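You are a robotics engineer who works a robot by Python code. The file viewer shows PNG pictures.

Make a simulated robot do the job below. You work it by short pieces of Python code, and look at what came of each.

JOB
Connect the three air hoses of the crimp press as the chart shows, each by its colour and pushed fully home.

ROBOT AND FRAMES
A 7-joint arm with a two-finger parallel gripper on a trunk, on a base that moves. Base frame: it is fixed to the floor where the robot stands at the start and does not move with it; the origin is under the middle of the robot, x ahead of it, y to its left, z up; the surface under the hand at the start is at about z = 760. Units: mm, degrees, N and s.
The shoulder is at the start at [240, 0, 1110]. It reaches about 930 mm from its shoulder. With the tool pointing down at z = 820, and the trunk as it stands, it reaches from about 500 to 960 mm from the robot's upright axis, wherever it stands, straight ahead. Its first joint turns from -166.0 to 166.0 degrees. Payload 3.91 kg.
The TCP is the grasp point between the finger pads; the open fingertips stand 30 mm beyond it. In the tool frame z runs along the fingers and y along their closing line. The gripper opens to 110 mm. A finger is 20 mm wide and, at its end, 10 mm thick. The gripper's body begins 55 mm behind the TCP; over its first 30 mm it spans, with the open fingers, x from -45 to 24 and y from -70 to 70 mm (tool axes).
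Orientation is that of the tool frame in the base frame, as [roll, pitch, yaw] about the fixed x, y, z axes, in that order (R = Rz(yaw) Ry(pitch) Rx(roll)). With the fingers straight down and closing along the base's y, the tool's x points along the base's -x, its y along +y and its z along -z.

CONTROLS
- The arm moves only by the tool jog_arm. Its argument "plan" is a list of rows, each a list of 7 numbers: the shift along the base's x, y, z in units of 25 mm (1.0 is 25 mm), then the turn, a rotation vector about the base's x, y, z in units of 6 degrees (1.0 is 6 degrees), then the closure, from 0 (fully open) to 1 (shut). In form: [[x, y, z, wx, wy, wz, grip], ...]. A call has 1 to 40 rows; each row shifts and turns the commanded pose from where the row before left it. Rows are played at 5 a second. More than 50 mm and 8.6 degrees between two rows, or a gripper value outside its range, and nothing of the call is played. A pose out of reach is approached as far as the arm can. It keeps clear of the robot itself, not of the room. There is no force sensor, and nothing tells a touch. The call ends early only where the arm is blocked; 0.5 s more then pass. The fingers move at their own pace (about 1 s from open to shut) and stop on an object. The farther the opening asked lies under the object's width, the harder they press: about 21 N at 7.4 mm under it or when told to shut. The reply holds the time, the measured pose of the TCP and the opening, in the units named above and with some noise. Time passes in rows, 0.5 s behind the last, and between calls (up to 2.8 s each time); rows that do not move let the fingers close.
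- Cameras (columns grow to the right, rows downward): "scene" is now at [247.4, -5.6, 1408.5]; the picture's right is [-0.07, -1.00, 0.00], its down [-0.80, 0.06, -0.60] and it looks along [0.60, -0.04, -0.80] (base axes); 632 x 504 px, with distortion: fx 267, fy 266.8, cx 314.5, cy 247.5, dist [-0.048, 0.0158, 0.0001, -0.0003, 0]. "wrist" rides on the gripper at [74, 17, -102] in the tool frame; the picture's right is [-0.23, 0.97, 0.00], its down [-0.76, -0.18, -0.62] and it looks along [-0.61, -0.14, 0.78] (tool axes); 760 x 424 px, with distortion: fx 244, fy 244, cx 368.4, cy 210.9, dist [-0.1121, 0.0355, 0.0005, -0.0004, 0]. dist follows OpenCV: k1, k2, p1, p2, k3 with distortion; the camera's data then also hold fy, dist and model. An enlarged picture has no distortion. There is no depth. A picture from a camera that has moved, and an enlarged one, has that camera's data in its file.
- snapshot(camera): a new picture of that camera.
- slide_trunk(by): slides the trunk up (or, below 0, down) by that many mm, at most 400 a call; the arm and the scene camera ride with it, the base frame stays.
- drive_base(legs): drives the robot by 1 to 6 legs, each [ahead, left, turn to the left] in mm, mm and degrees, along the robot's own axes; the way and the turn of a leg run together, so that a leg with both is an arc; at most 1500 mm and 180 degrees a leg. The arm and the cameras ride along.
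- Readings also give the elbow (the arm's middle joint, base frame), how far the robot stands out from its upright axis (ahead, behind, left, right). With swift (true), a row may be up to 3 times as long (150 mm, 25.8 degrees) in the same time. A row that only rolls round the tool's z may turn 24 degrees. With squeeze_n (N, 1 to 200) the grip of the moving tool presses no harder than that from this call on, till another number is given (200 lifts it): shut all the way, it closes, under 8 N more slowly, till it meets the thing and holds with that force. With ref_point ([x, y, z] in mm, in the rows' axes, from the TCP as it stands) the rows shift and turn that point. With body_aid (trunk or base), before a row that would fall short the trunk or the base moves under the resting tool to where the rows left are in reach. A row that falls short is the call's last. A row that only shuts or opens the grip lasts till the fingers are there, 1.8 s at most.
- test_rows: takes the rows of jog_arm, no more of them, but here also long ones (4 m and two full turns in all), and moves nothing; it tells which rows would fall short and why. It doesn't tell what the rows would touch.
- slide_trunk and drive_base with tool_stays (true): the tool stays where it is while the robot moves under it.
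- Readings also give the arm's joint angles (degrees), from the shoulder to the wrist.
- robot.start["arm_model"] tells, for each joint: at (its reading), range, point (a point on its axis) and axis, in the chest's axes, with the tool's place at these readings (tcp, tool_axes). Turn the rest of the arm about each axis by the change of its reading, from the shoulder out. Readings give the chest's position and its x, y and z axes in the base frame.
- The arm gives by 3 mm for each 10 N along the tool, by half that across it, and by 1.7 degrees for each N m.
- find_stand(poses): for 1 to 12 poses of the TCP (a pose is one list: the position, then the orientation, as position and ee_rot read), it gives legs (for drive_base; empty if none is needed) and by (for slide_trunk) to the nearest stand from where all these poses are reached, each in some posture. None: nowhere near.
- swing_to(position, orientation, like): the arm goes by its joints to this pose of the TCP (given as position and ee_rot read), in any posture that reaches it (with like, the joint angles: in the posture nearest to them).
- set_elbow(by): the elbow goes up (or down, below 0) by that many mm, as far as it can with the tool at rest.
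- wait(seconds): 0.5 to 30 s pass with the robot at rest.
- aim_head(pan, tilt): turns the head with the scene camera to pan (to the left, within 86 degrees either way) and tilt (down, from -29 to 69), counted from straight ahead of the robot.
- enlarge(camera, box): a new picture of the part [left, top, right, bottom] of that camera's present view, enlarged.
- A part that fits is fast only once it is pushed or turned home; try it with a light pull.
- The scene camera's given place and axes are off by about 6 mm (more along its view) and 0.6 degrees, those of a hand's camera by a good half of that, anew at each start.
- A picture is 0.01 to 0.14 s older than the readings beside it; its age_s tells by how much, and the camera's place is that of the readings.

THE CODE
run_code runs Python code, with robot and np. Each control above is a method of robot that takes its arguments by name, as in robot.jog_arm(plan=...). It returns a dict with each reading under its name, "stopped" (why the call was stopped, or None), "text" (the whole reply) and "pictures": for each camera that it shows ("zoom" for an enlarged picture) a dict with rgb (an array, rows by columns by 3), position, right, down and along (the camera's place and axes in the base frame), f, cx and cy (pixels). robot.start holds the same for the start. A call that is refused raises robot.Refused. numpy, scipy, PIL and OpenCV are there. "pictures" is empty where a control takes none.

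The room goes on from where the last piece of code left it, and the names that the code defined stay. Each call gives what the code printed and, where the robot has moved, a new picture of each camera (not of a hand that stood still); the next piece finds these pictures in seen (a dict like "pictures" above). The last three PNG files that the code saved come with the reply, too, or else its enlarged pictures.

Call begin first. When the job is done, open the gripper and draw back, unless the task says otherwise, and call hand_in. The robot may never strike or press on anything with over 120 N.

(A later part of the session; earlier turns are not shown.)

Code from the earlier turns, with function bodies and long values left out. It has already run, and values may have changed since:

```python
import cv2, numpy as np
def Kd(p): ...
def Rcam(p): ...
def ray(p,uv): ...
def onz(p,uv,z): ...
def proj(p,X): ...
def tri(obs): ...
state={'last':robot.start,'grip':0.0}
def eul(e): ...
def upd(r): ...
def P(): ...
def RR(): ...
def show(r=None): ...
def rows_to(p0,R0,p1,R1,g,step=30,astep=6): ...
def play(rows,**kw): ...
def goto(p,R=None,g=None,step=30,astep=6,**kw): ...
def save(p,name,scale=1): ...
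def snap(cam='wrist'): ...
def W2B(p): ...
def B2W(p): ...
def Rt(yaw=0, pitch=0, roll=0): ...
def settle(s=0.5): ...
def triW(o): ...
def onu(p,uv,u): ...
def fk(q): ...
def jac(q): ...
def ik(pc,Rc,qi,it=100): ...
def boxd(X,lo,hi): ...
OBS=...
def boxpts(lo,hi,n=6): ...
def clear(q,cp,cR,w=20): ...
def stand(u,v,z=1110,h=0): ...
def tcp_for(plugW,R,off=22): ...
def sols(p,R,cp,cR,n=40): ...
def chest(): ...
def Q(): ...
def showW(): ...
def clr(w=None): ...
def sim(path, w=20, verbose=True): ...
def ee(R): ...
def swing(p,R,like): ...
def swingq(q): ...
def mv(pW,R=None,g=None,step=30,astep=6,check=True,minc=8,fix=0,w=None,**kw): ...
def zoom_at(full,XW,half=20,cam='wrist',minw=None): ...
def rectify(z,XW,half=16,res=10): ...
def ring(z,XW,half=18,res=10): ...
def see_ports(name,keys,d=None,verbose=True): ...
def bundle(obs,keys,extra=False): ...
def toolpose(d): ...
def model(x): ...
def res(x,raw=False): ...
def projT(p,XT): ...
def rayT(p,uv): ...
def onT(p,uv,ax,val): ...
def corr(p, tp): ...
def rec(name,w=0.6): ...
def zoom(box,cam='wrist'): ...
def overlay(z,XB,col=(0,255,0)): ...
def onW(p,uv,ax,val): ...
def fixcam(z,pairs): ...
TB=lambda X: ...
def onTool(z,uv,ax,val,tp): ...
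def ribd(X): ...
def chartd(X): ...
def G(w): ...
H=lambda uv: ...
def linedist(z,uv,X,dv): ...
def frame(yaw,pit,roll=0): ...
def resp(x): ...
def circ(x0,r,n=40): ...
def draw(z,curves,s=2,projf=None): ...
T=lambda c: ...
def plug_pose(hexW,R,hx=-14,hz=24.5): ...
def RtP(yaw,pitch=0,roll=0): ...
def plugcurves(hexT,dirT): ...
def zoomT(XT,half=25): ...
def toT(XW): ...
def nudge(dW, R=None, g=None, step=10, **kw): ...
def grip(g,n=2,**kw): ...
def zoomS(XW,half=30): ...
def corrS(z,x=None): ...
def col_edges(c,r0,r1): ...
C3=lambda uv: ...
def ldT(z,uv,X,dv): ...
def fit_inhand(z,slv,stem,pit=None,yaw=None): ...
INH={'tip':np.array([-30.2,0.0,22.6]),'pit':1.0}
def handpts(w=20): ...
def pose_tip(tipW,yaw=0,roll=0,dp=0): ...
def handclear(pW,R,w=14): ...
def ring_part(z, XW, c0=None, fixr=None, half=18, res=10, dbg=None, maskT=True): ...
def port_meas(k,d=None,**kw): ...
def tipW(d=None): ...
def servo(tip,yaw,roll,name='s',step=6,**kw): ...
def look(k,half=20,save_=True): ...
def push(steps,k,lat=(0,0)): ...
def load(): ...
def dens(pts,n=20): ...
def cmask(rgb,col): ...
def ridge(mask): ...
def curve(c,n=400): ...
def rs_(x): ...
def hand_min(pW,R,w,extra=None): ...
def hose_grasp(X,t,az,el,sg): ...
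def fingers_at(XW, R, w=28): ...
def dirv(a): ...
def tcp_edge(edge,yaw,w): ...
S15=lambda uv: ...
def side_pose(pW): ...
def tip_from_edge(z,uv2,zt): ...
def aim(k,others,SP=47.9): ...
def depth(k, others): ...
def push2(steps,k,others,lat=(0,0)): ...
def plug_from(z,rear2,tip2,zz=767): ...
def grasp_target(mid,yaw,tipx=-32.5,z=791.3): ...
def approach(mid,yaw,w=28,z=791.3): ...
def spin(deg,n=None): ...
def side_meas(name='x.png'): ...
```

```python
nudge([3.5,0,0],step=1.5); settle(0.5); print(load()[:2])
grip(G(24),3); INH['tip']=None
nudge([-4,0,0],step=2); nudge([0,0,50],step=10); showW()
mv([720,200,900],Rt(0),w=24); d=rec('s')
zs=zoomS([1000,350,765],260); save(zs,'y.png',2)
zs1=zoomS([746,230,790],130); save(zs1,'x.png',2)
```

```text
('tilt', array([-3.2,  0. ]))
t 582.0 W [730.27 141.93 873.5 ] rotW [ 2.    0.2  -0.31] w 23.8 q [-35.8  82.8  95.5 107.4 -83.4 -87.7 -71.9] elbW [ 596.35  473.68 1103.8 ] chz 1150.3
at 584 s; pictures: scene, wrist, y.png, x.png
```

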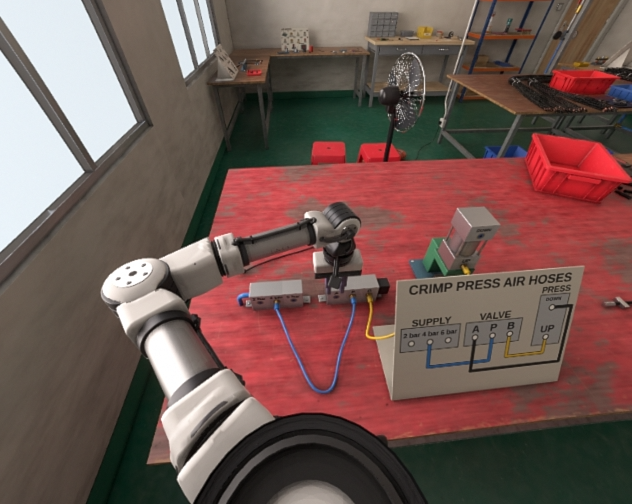

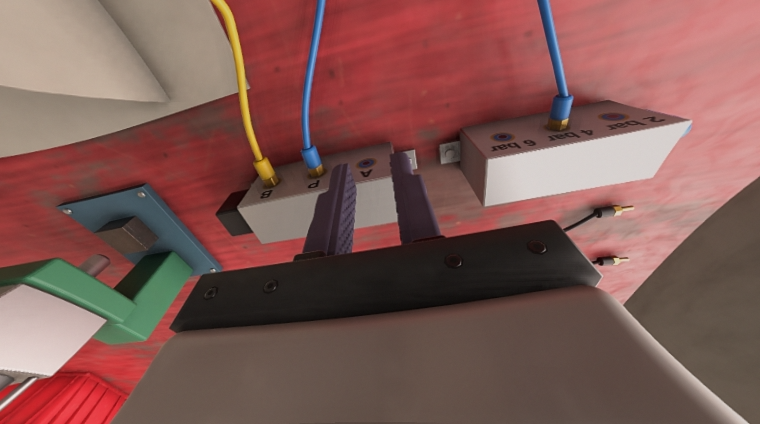

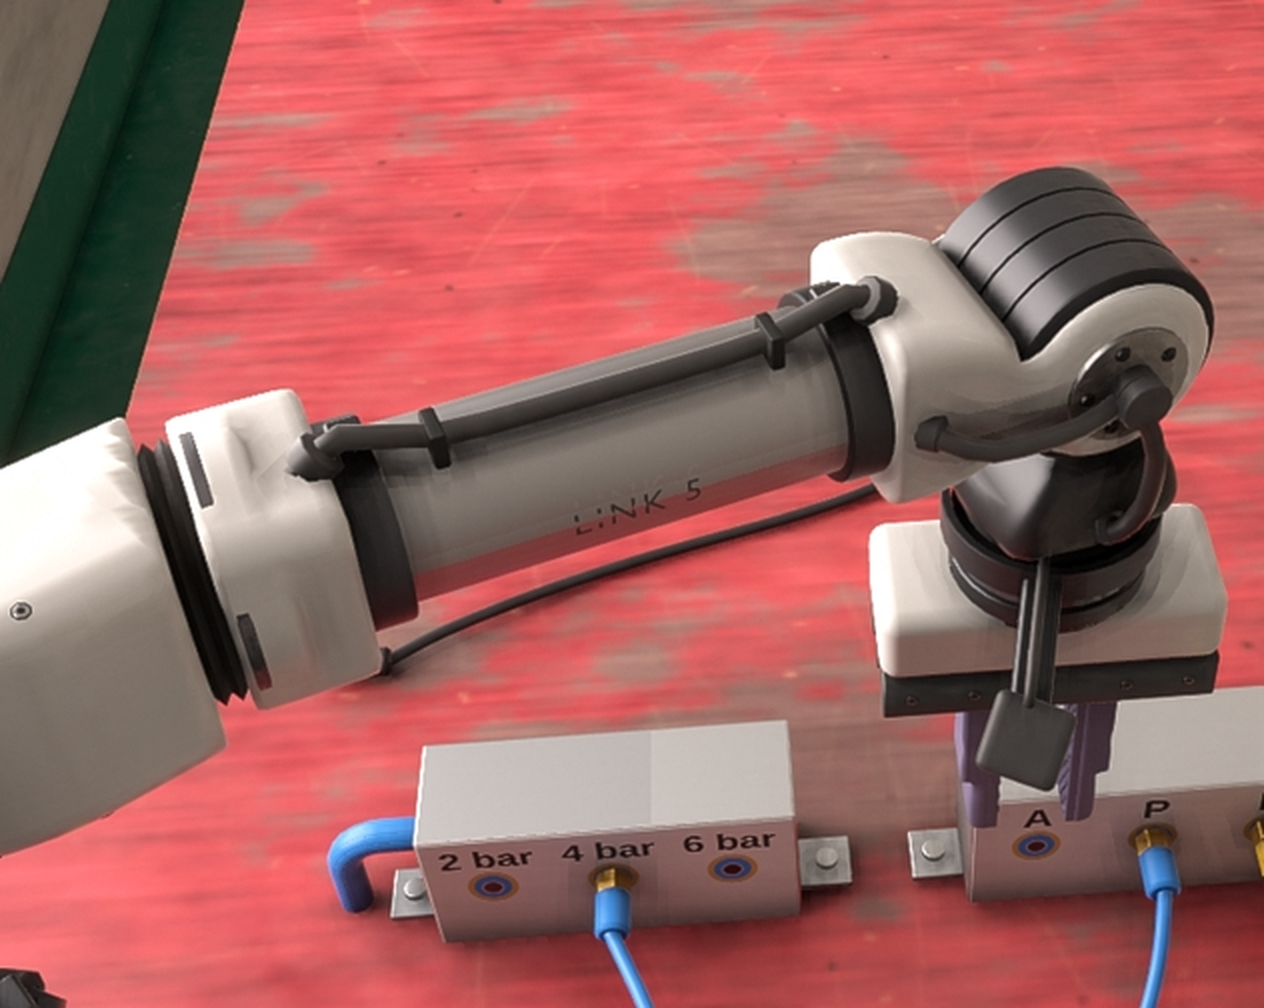

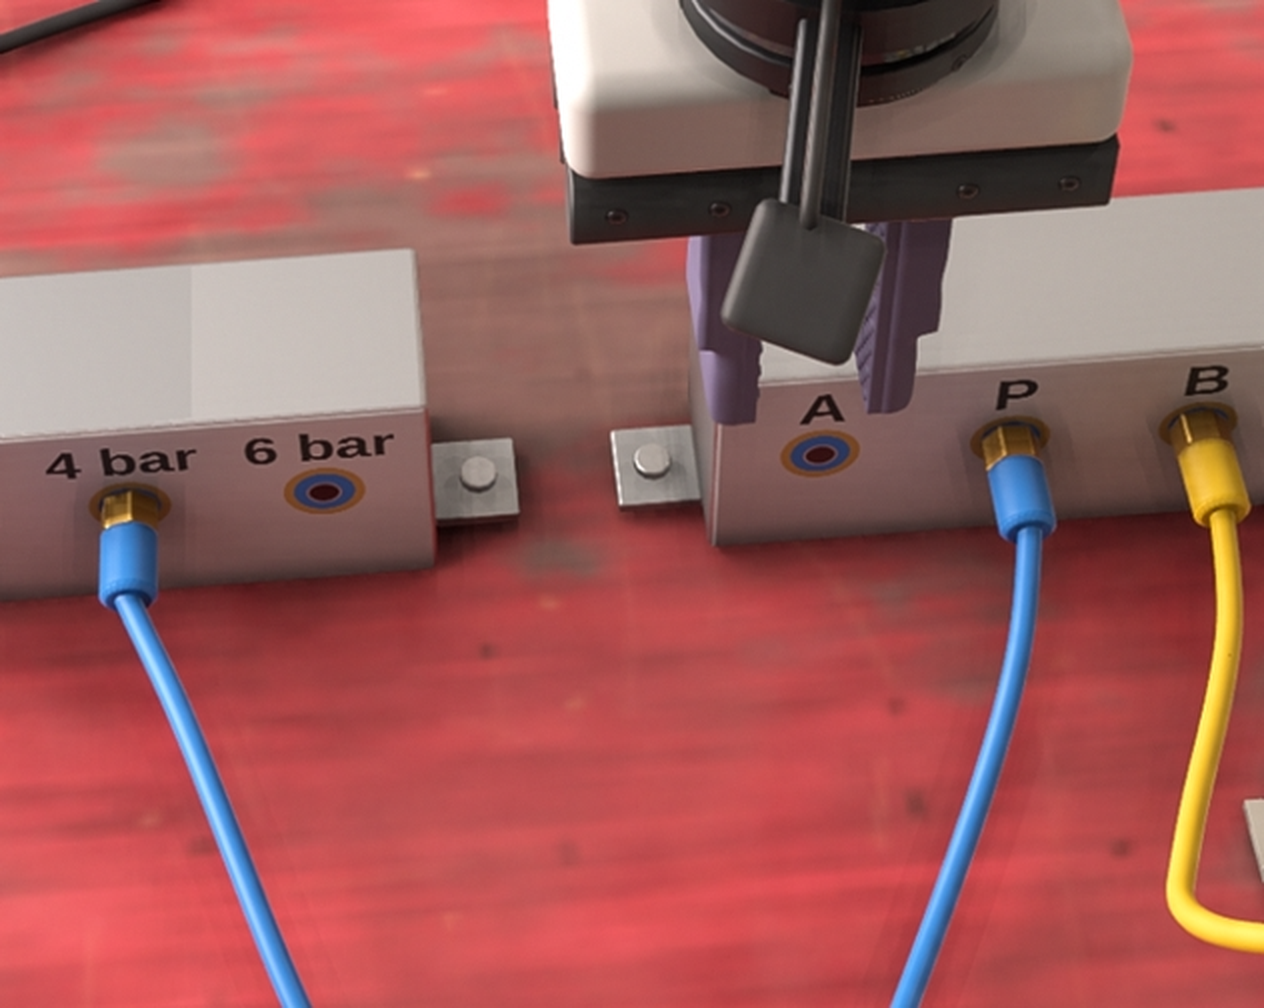

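```python
mv([620,330,900],Rt(0),w=24); d=rec('s'); showW()
zs=zoomS([1000,350,765],230); save(zs,'y.png',2)
print({k:v for k,v in state['last'].items() if k not in('text','pictures')})
print(OBS.keys())
```

```text
t 585.9 W [620.99 328.56 901.7 ] rotW [ 0.2  0.  -0. ] w 23.8 q [-73.7  87.3  97.3 134.9 -83.2 -86.8 -61.7] elbW [ 420.99  630.58 1131.2 ] chz 1152.4 
{'stopped': None, 'time': 585.9, 'position': [691.7, 123.0, 901.7], 'ee_rot': [180.0, -0.2, 162.2], 'width': 23.8, 'joint angles': [-73.7, 87.3, 97.3, 134.9, -83.2, -86.8, -61.7], 'elbow': [593.6, 471.7, 1131.2], 'trunk travel left (down, up)': [-667.0, 15.0], 'robot x, y, heading': [134.8, 267.3, -17.9], 'stands out': [626.0, 340.0, 399.0, 340.0], 'chest position': [267.0, 223.1, 1152.4], 'chest axes': [[0.951, -0.3092, 0.0], [0.3092, 0.951, 0.0], [0.0, 0.0, 1.0]], 'head pan, tilt': [-4.9, 44.9]}
dict_keys(['chart', 'press', 'valve', 'supply', 'table', 'rib', 'foot'])
at 586 s; pictures: scene, wrist, y.png
```

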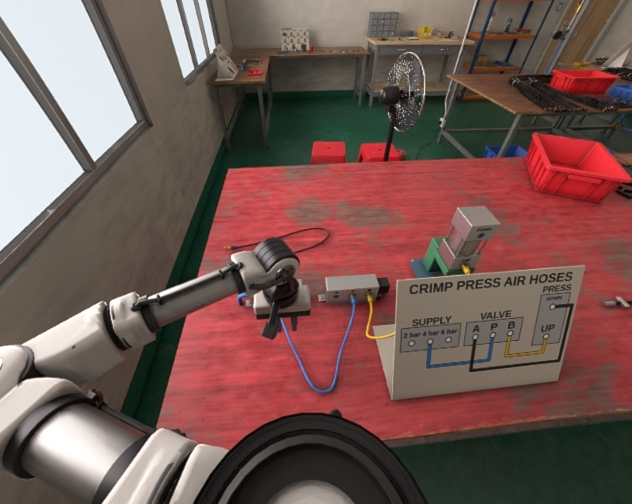

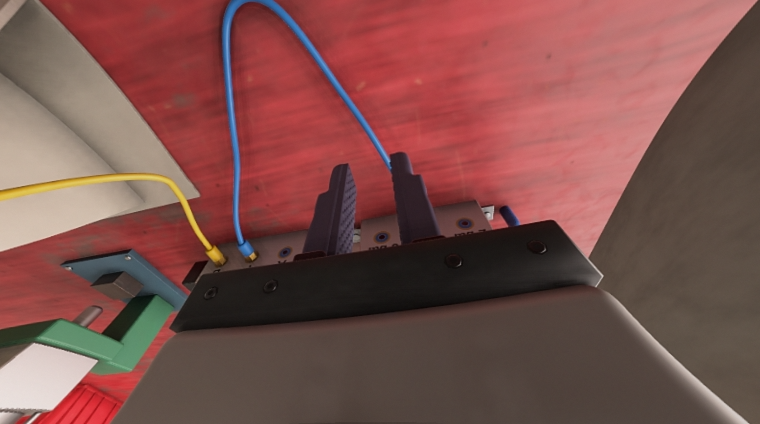

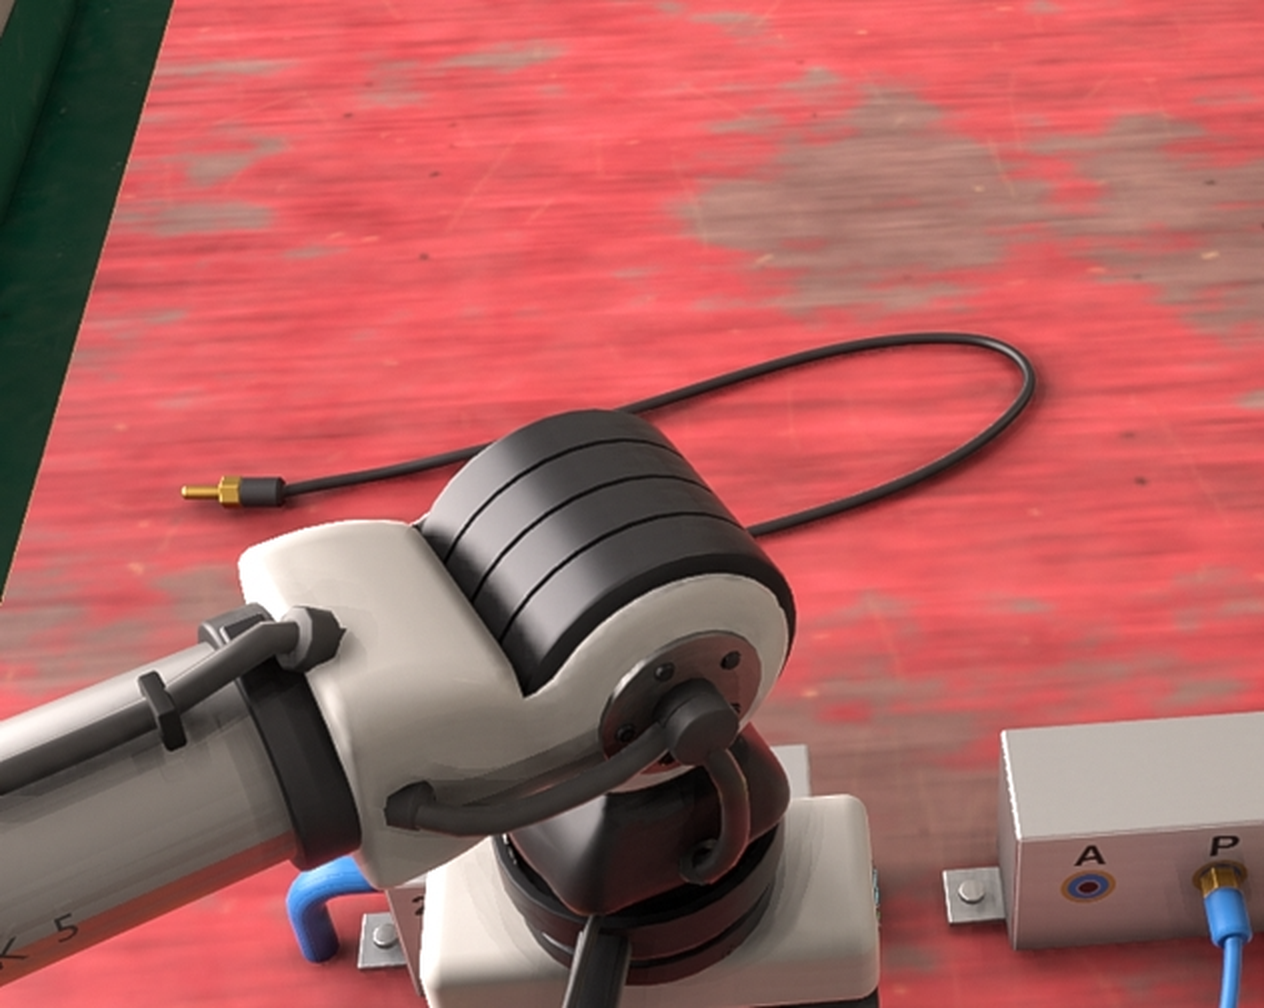

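```python
zc=corrS(zs)
pts=[(183,492),(283,492),(400,470),(480,452),(630,410),(780,363),(880,342),(950,338),(1005,350),(1030,378),(1015,415),(960,455),(870,497),(755,532)]
X=np.array([onW(zc,H(p),2,763) for p in pts]); print(X.round())
X2=np.vstack([X[1:],[[905,470,763]]]); print(np.linalg.norm(np.diff(X2,axis=0),axis=1).sum())
for p,yaw in [([905,490,791],90),([905,490,791],100),([905,490,830],95),([1020,540,791],90)]:
    print(p,yaw,sim([(W2B([800,450,900]),Rt(45)),(W2B(p),Rt(yaw))],28,False))
```

```text
[[1017.  560.  763.]
 [1013.  515.  763.]
 [1022.  464.  763.]
 [1031.  428.  763.]
 [1053.  359.  763.]
 [1080.  288.  763.]
 [1091.  239.  763.]
 [1091.  205.  763.]
 [1080.  179.  763.]
 [1059.  169.  763.]
 [1034.  179.  763.]
 [1010.  208.  763.]
 [ 986.  251.  763.]
 [ 969.  303.  763.]]
720.2280120847084
[905, 490, 791] 90 (True, {'upper': ('table', 252), 'fore': ('supply', 130), 'wrist': ('supply', 82), 'body': ('supply', 36), 'cam': ('supply', 82), 'fing': ('table', 1)}, array([ -46.81,   77.17,   94.81,   56.45,  -81.81,  -78.99, -101.18]))
[905, 490, 791] 100 (True, {'upper': ('table', 251), 'fore': ('supply', 130), 'wrist': ('supply', 82), 'body': ('supply', 38), 'cam': ('supply', 87), 'fing': ('table', 1)}, array([ -46.83,   76.99,   94.49,   56.45,  -81.48,  -79.17, -111.15]))
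[905, 490, 830] 95 (True, {'upper': ('table', 271), 'fore': ('supply', 164), 'wrist': ('supply', 107), 'body': ('supply', 66), 'cam': ('supply', 113), 'fing': ('supply', 19)}, array([ -48.12,   80.16,   93.5 ,   59.65,  -83.22,  -82.05, -107.52]))
[1020, 540, 791] 90 (False, {'upper': ('supply', 215), 'fore': ('supply', 142), 'wrist': ('table', 100), 'body': ('table', 82), 'cam': ('supply', 116), 'fing': ('table', 1)}, array([-24.89,  77.49,  89.67,  12.  , -86.06, -73.48, -77.6 ]))
at 586 s; pictures: none, as the robot has not moved
```

```python
mv([790,440,920],Rt(45),g=G(28),w=28)
mv([905,490,850],Rt(92),w=28); d=rec('s'); showW()
z1=zoom_at(d['full'],[905,490,767],35); save(z1,'x.png',2)
```

```text
t 590.7 W [903.34 491.68 848.  ] rotW [-0.2 -0.  91.7] w 27.4 q [ -48.6   81.6   92.7   60.9  -83.8  -83.7 -104.8] elbW [ 548.76  537.48 1098.3 ] chz 1151.2
at 591 s; pictures: scene, wrist, x.png
```

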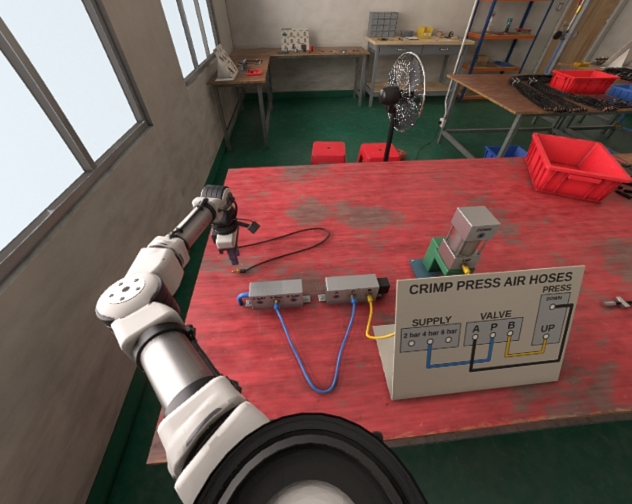

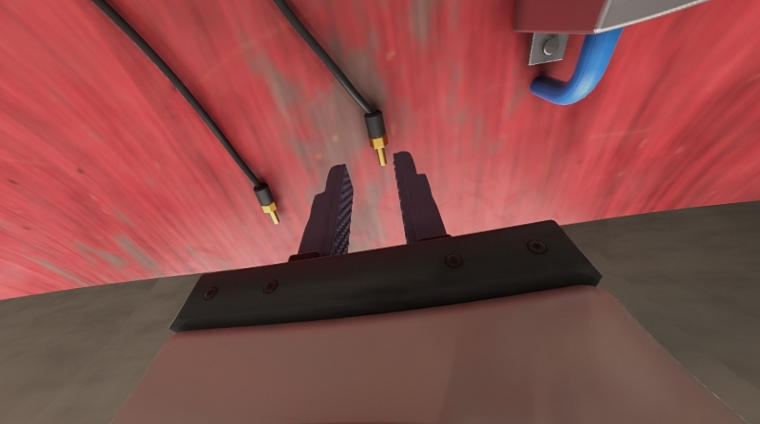

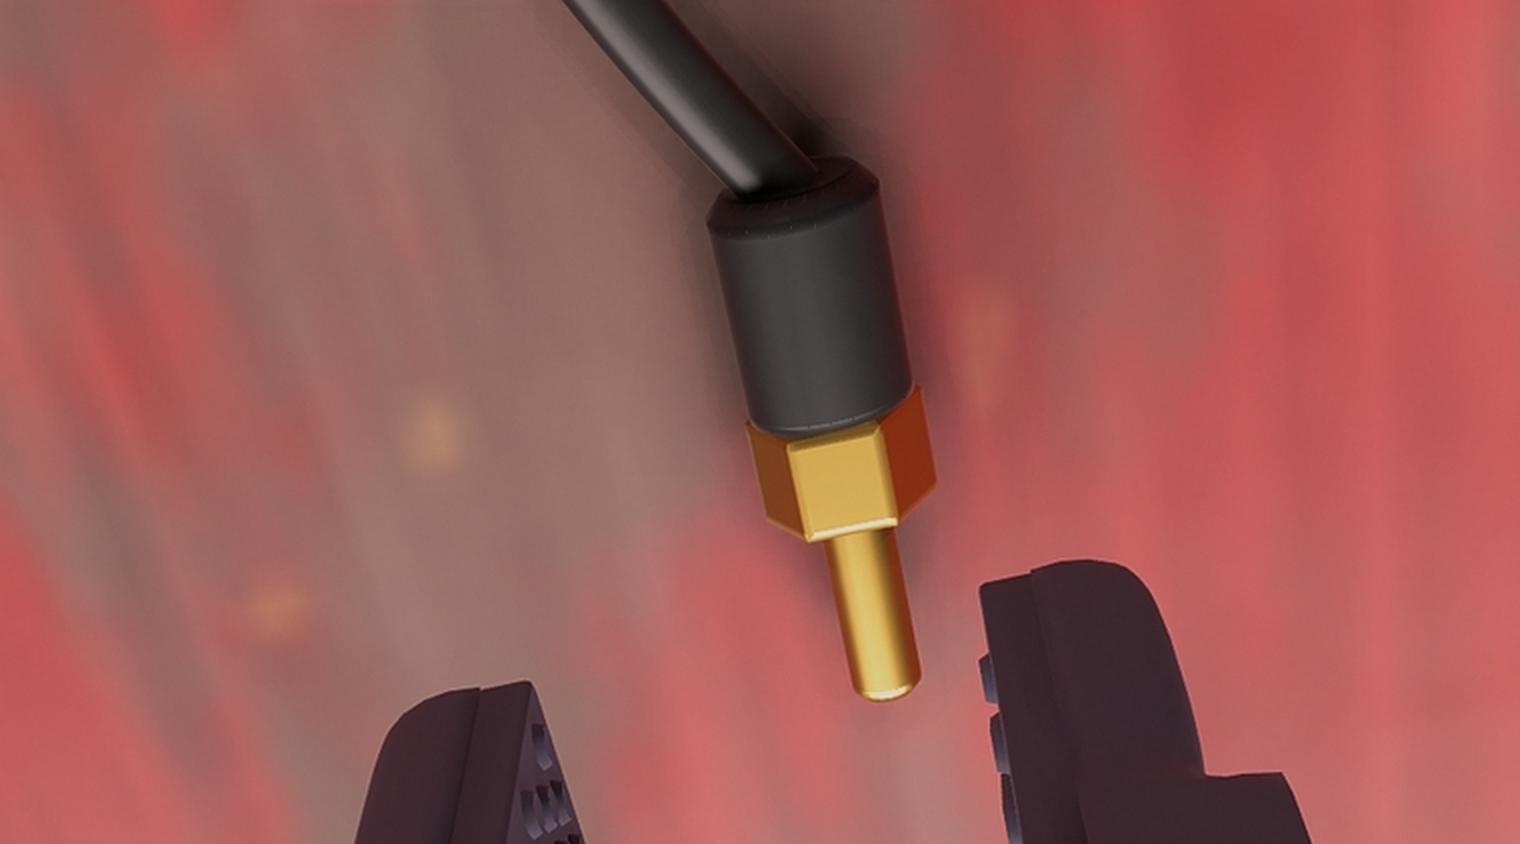

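```python
mid,yaw=plug_from(z1,(790,187),(888,690))
p,zz=approach(mid,yaw,w=28)
```

```text
rear [898.78 470.9  767.  ] tip [898.25 515.4  767.  ] len 44.50254020840852 yaw 90.68922492191426
t 594.2 W [897.93 480.39 794.2 ] rotW [ 0.5  0.1 90.2] w 27.4 q [ -47.9   77.8   95.3   59.6  -82.5  -79.5 -103.4] elbW [ 547.49  530.67 1071.8 ] chz 1150.0 
target [898.64 483.15 791.3 ] at [898.47 481.09 794.08] {'upper': ('table', 253), 'fore': ('supply', 132), 'wrist': ('supply', 80), 'body': ('supply', 36), 'cam': ('supply', 84), 'fing': ('table', 4)}
at 594 s; pictures: scene, wrist, x.png
```

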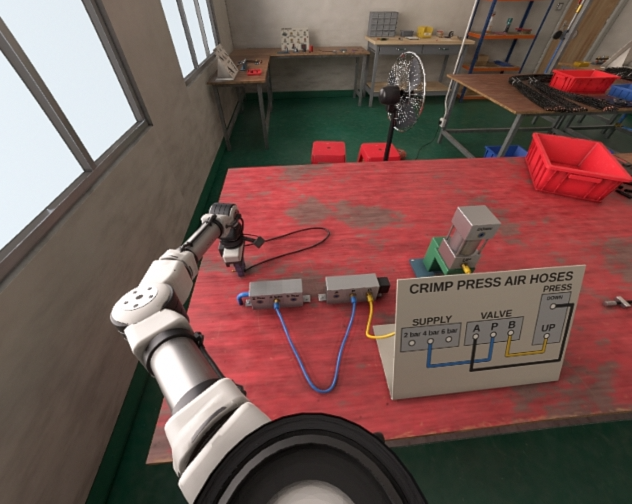

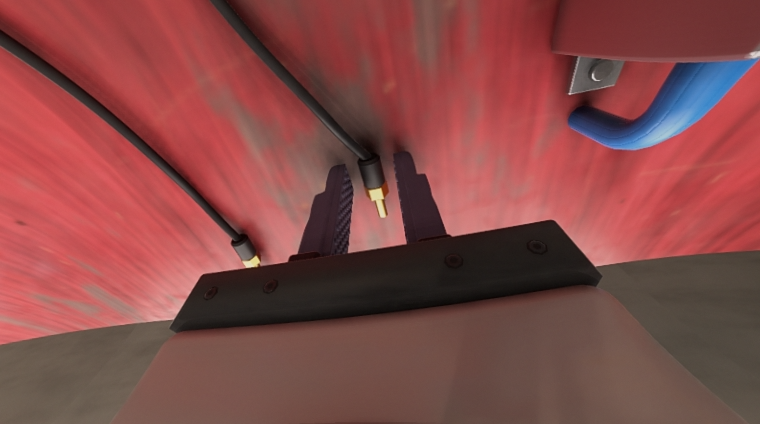

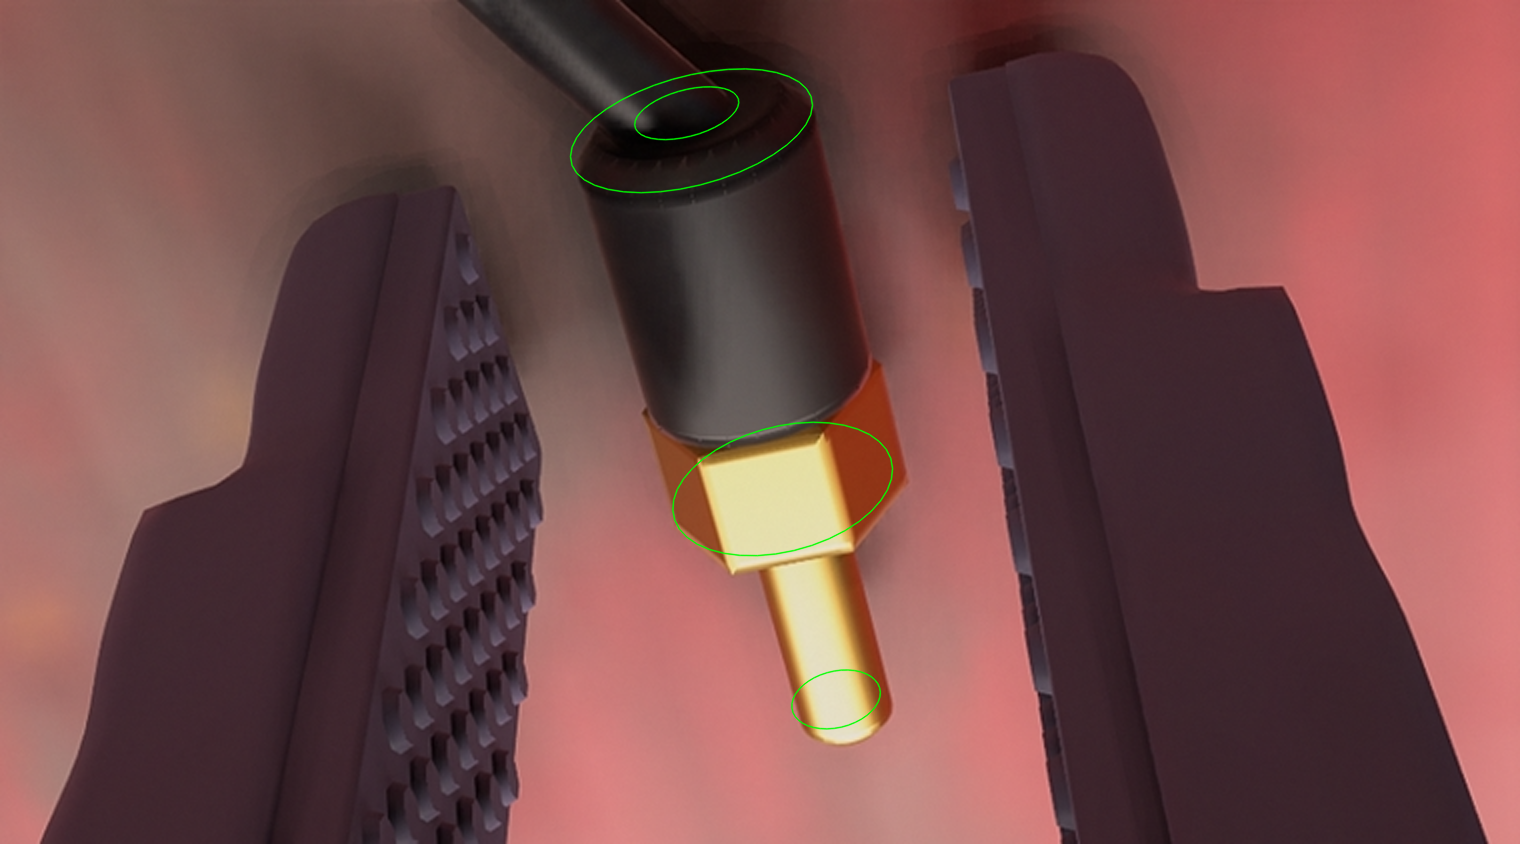

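```python
nudge([0,1.5,-2.8],step=2); d=rec('s'); print(B2W(d['tp'][0]))
grip(1.0,4,squeeze_n=200); showW()
nudge([0,0,50],step=8); d=rec('s'); showW()
pW=[880,450,900]; y_,r_=side_pose(pW); print(y_,r_)
mv(pW,Rt(y_,0,r_),step=12,astep=5); d=rec('s',0.8); showW()
im=side_meas('x.png'); zg=zoomT([-8,0,24],25); save(zg,'y.png',2)
```

```text
[898.89 483.28 791.57]
t 596.8 W [898.63 483.77 792.2 ] rotW [ 0.5  0.1 90.2] w 13.9 q [ -47.8   77.6   95.3   59.1  -82.4  -79.3 -103. ] elbW [ 548.11  527.09 1068.4 ] chz 1150.0 
t 599.2 W [897.53 483.94 840.3 ] rotW [ 0.5  0.1 90.2] w 13.9 q [ -49.3   81.6   93.8   62.7  -84.6  -82.9 -104.4] elbW [ 543.5   541.78 1096.8 ] chz 1150.1 
88.88622629225337 2.0248755585335054
t 601.6 W [880.54 449.18 899.4 ] rotW [-0.4   2.   89.01] w 13.9 q [ -50.6   85.7   91.6   71.8  -86.8  -89.2 -110.6] elbW [ 541.35  544.87 1123.  ] chz 1153.4
at 602 s; pictures: scene, wrist, x.png, y.png
```

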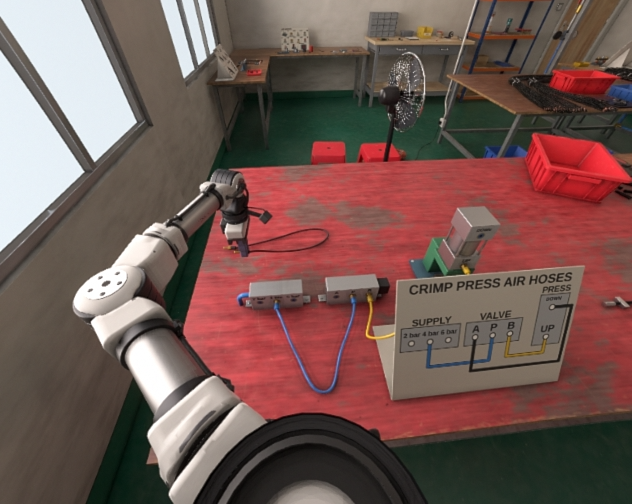

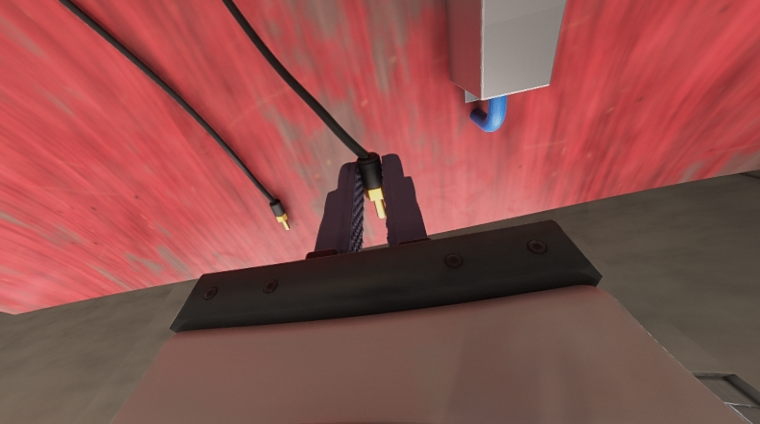

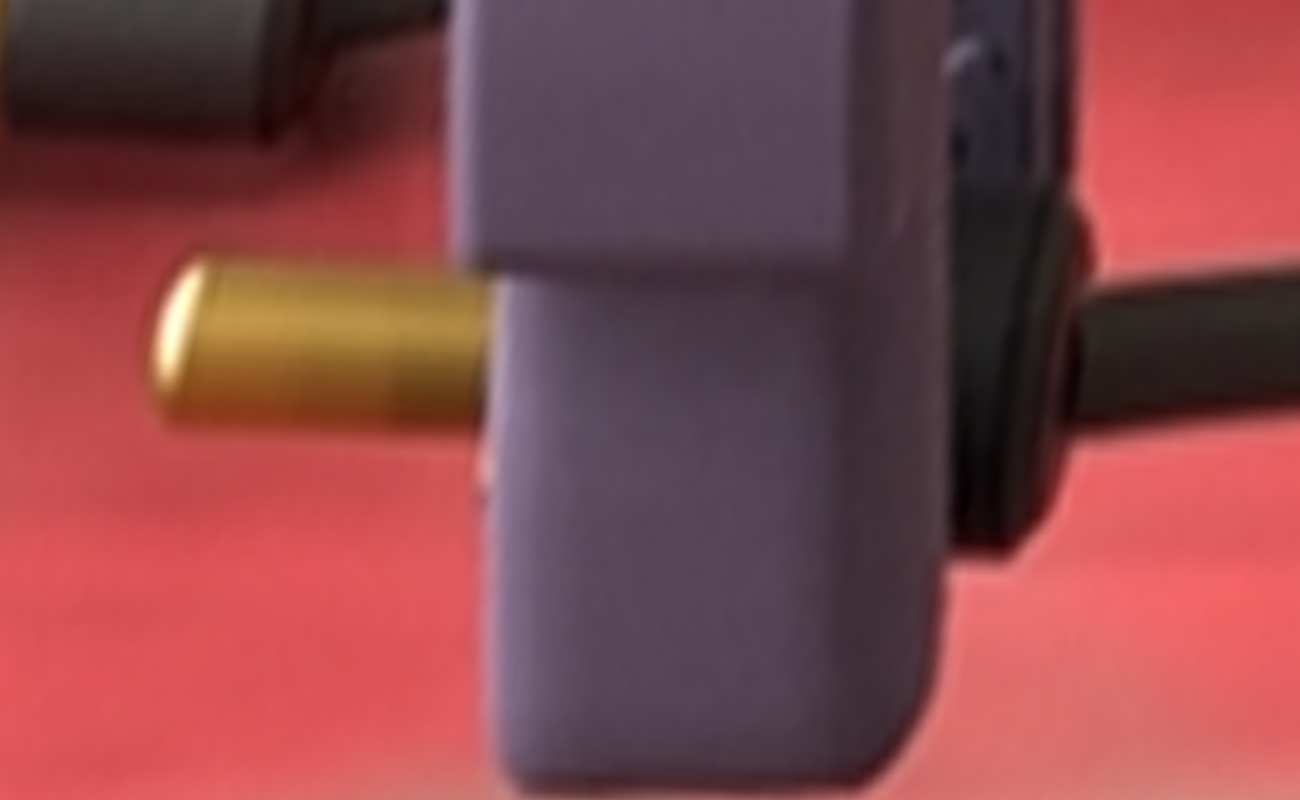

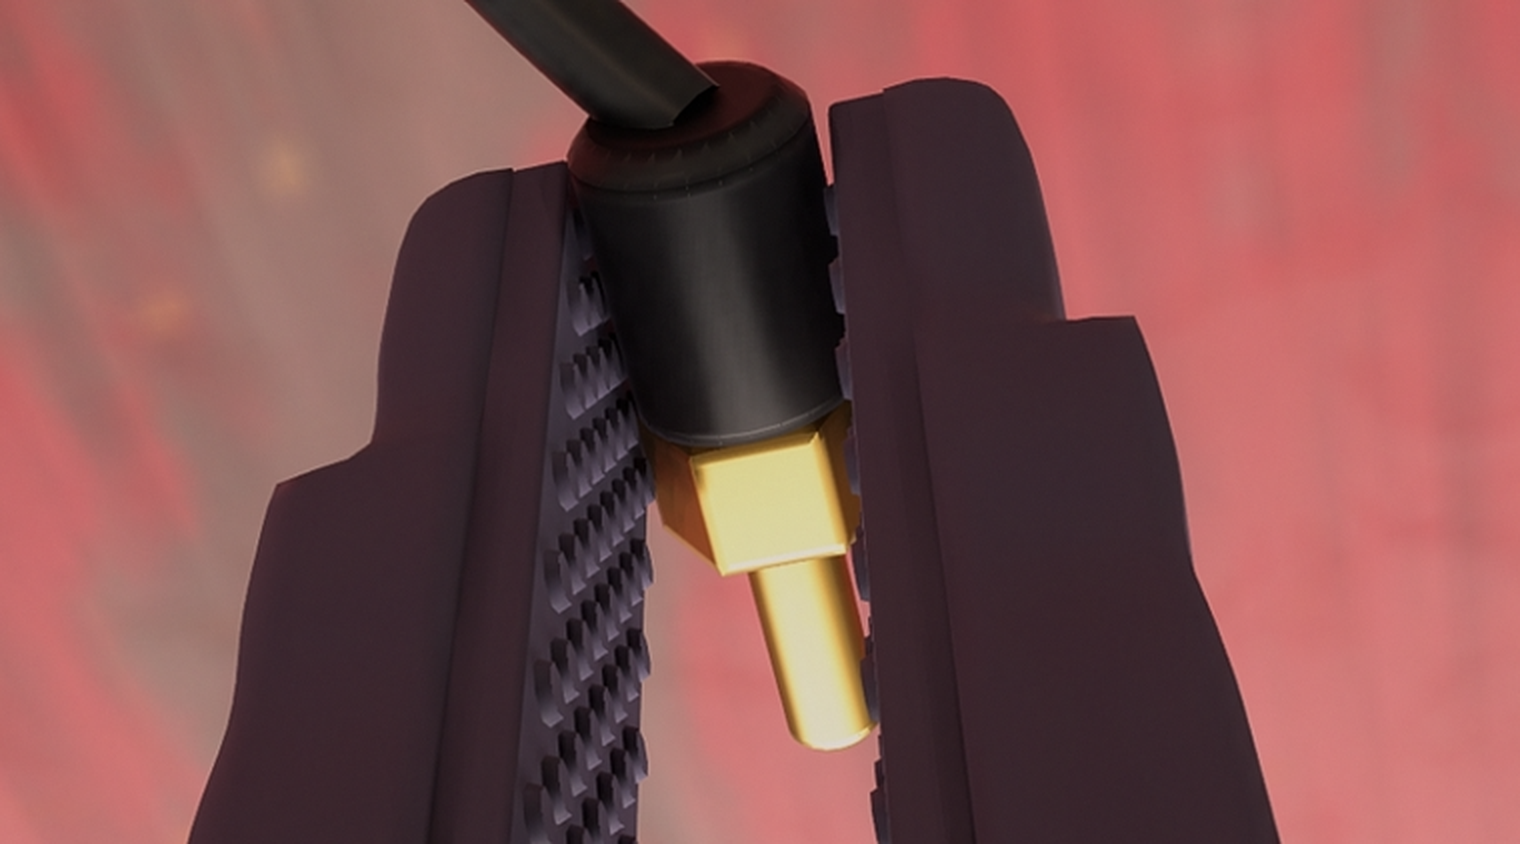

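```python
tip,dy=tip_from_edge(zg,(831,750),23.4); print(tip,dy)
INH['tip']=tip; INH['pit']=2.0
path=[([860,390,1030],Rt(80)),([830,380,1130],Rt(40,15)),([790,400,1250],Rt(0,35)),([720,430,1380],Rt(0,55)),([640,460,1380],Rt(0,55))]
for i in range(len(path)): print(sim([(W2B(p),R) for p,R in path[:i+1]],14,False)[::2])
mv(*path[0],step=12,astep=4); d=rec('s',0.8); showW()
zs=zoomS([950,350,850],260); save(zs,'x.png',2)
```

```text
[-31.55   0.    23.4 ] 0.22369925205677532
(True, array([ -50.91,   94.85,   83.46,   82.22,  -93.95,  -97.12, -112.04]))
(True, array([-55.76, 104.25,  77.14,  95.45, -90.63, -98.86, -80.42]))
(True, array([-70.81, 103.37,  58.29, 107.81, -89.91, -88.94, -41.22]))
(True, array([-81.5 , 103.89,  39.87, 112.95, -89.37, -85.99, -39.25]))
(True, array([-90.46,  98.78,  30.88, 119.15, -96.4 , -90.74, -36.43]))
t 605.6 W [ 860.11  391.79 1029.7 ] rotW [-0.   0.1 80. ] w 13.9 q [ -50.9   94.1   82.9   82.1  -93.1  -97.6 -112. ] elbW [ 539.69  549.06 1185.3 ] chz 1156.0
at 606 s; pictures: scene, wrist, x.png
```

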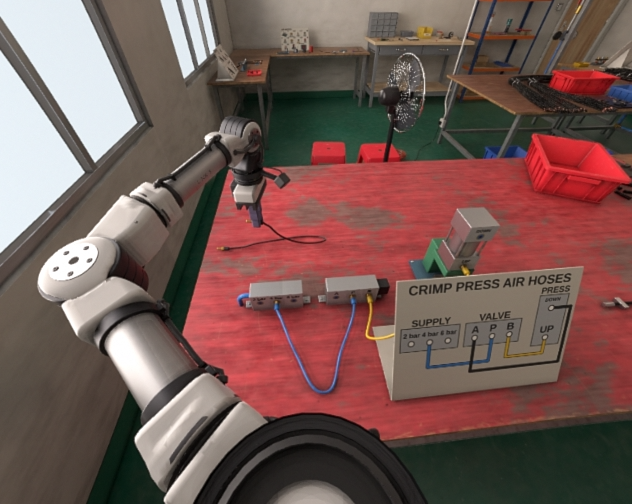

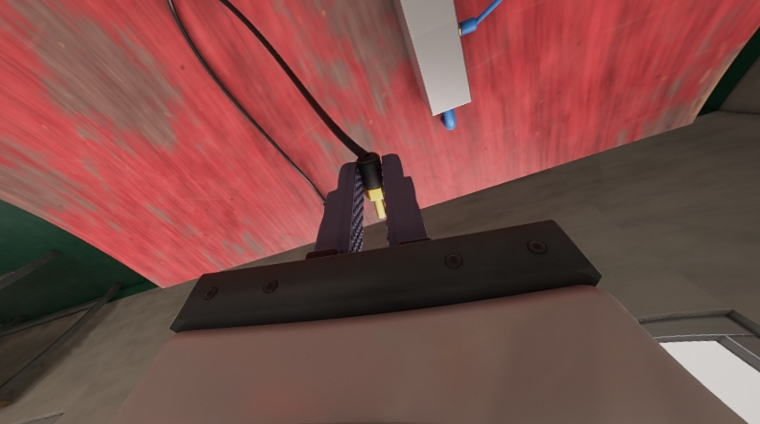

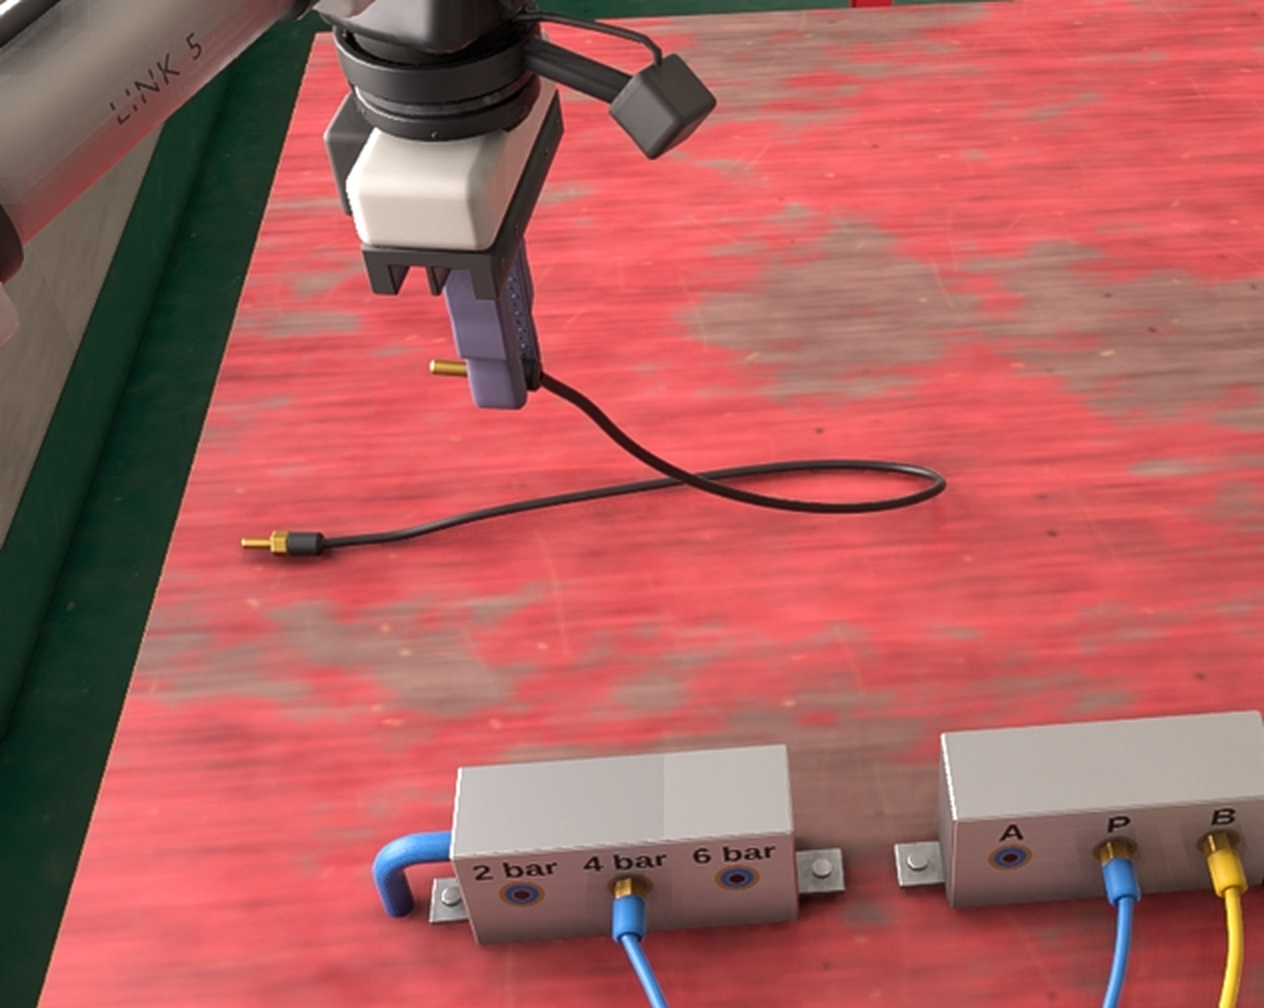

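```python
mv([830,300,1130],Rt(50,12),step=12,astep=4); d=rec('s',0.8); showW()
zs=zoomS([950,350,900],300); save(zs,'y.png',2)
mv([820,300,1250],Rt(20,30),step=12,astep=4); d=rec('s',0.8); showW()
zs=zoomS([900,350,950],330); save(zs,'x.png',2)
```

```text
t 609.4 W [ 830.31  297.46 1130.8 ] rotW [-12.   -0.   50.2] w 13.9 q [ -45.5  104.5   77.7   92.8  -93.3 -103.2  -98.2] elbW [ 555.28  517.84 1255.6 ] chz 1156.1 
t 612.7 W [ 819.98  300.87 1251.9 ] rotW [-30.1    0.09  19.65] w 13.9 q [-52.1 112.1  66.2  99.7 -87.6 -99.  -69.7] elbW [ 513.3   533.13 1304.5 ] chz 1155.5
at 613 s; pictures: scene, wrist, y.png, x.png
```

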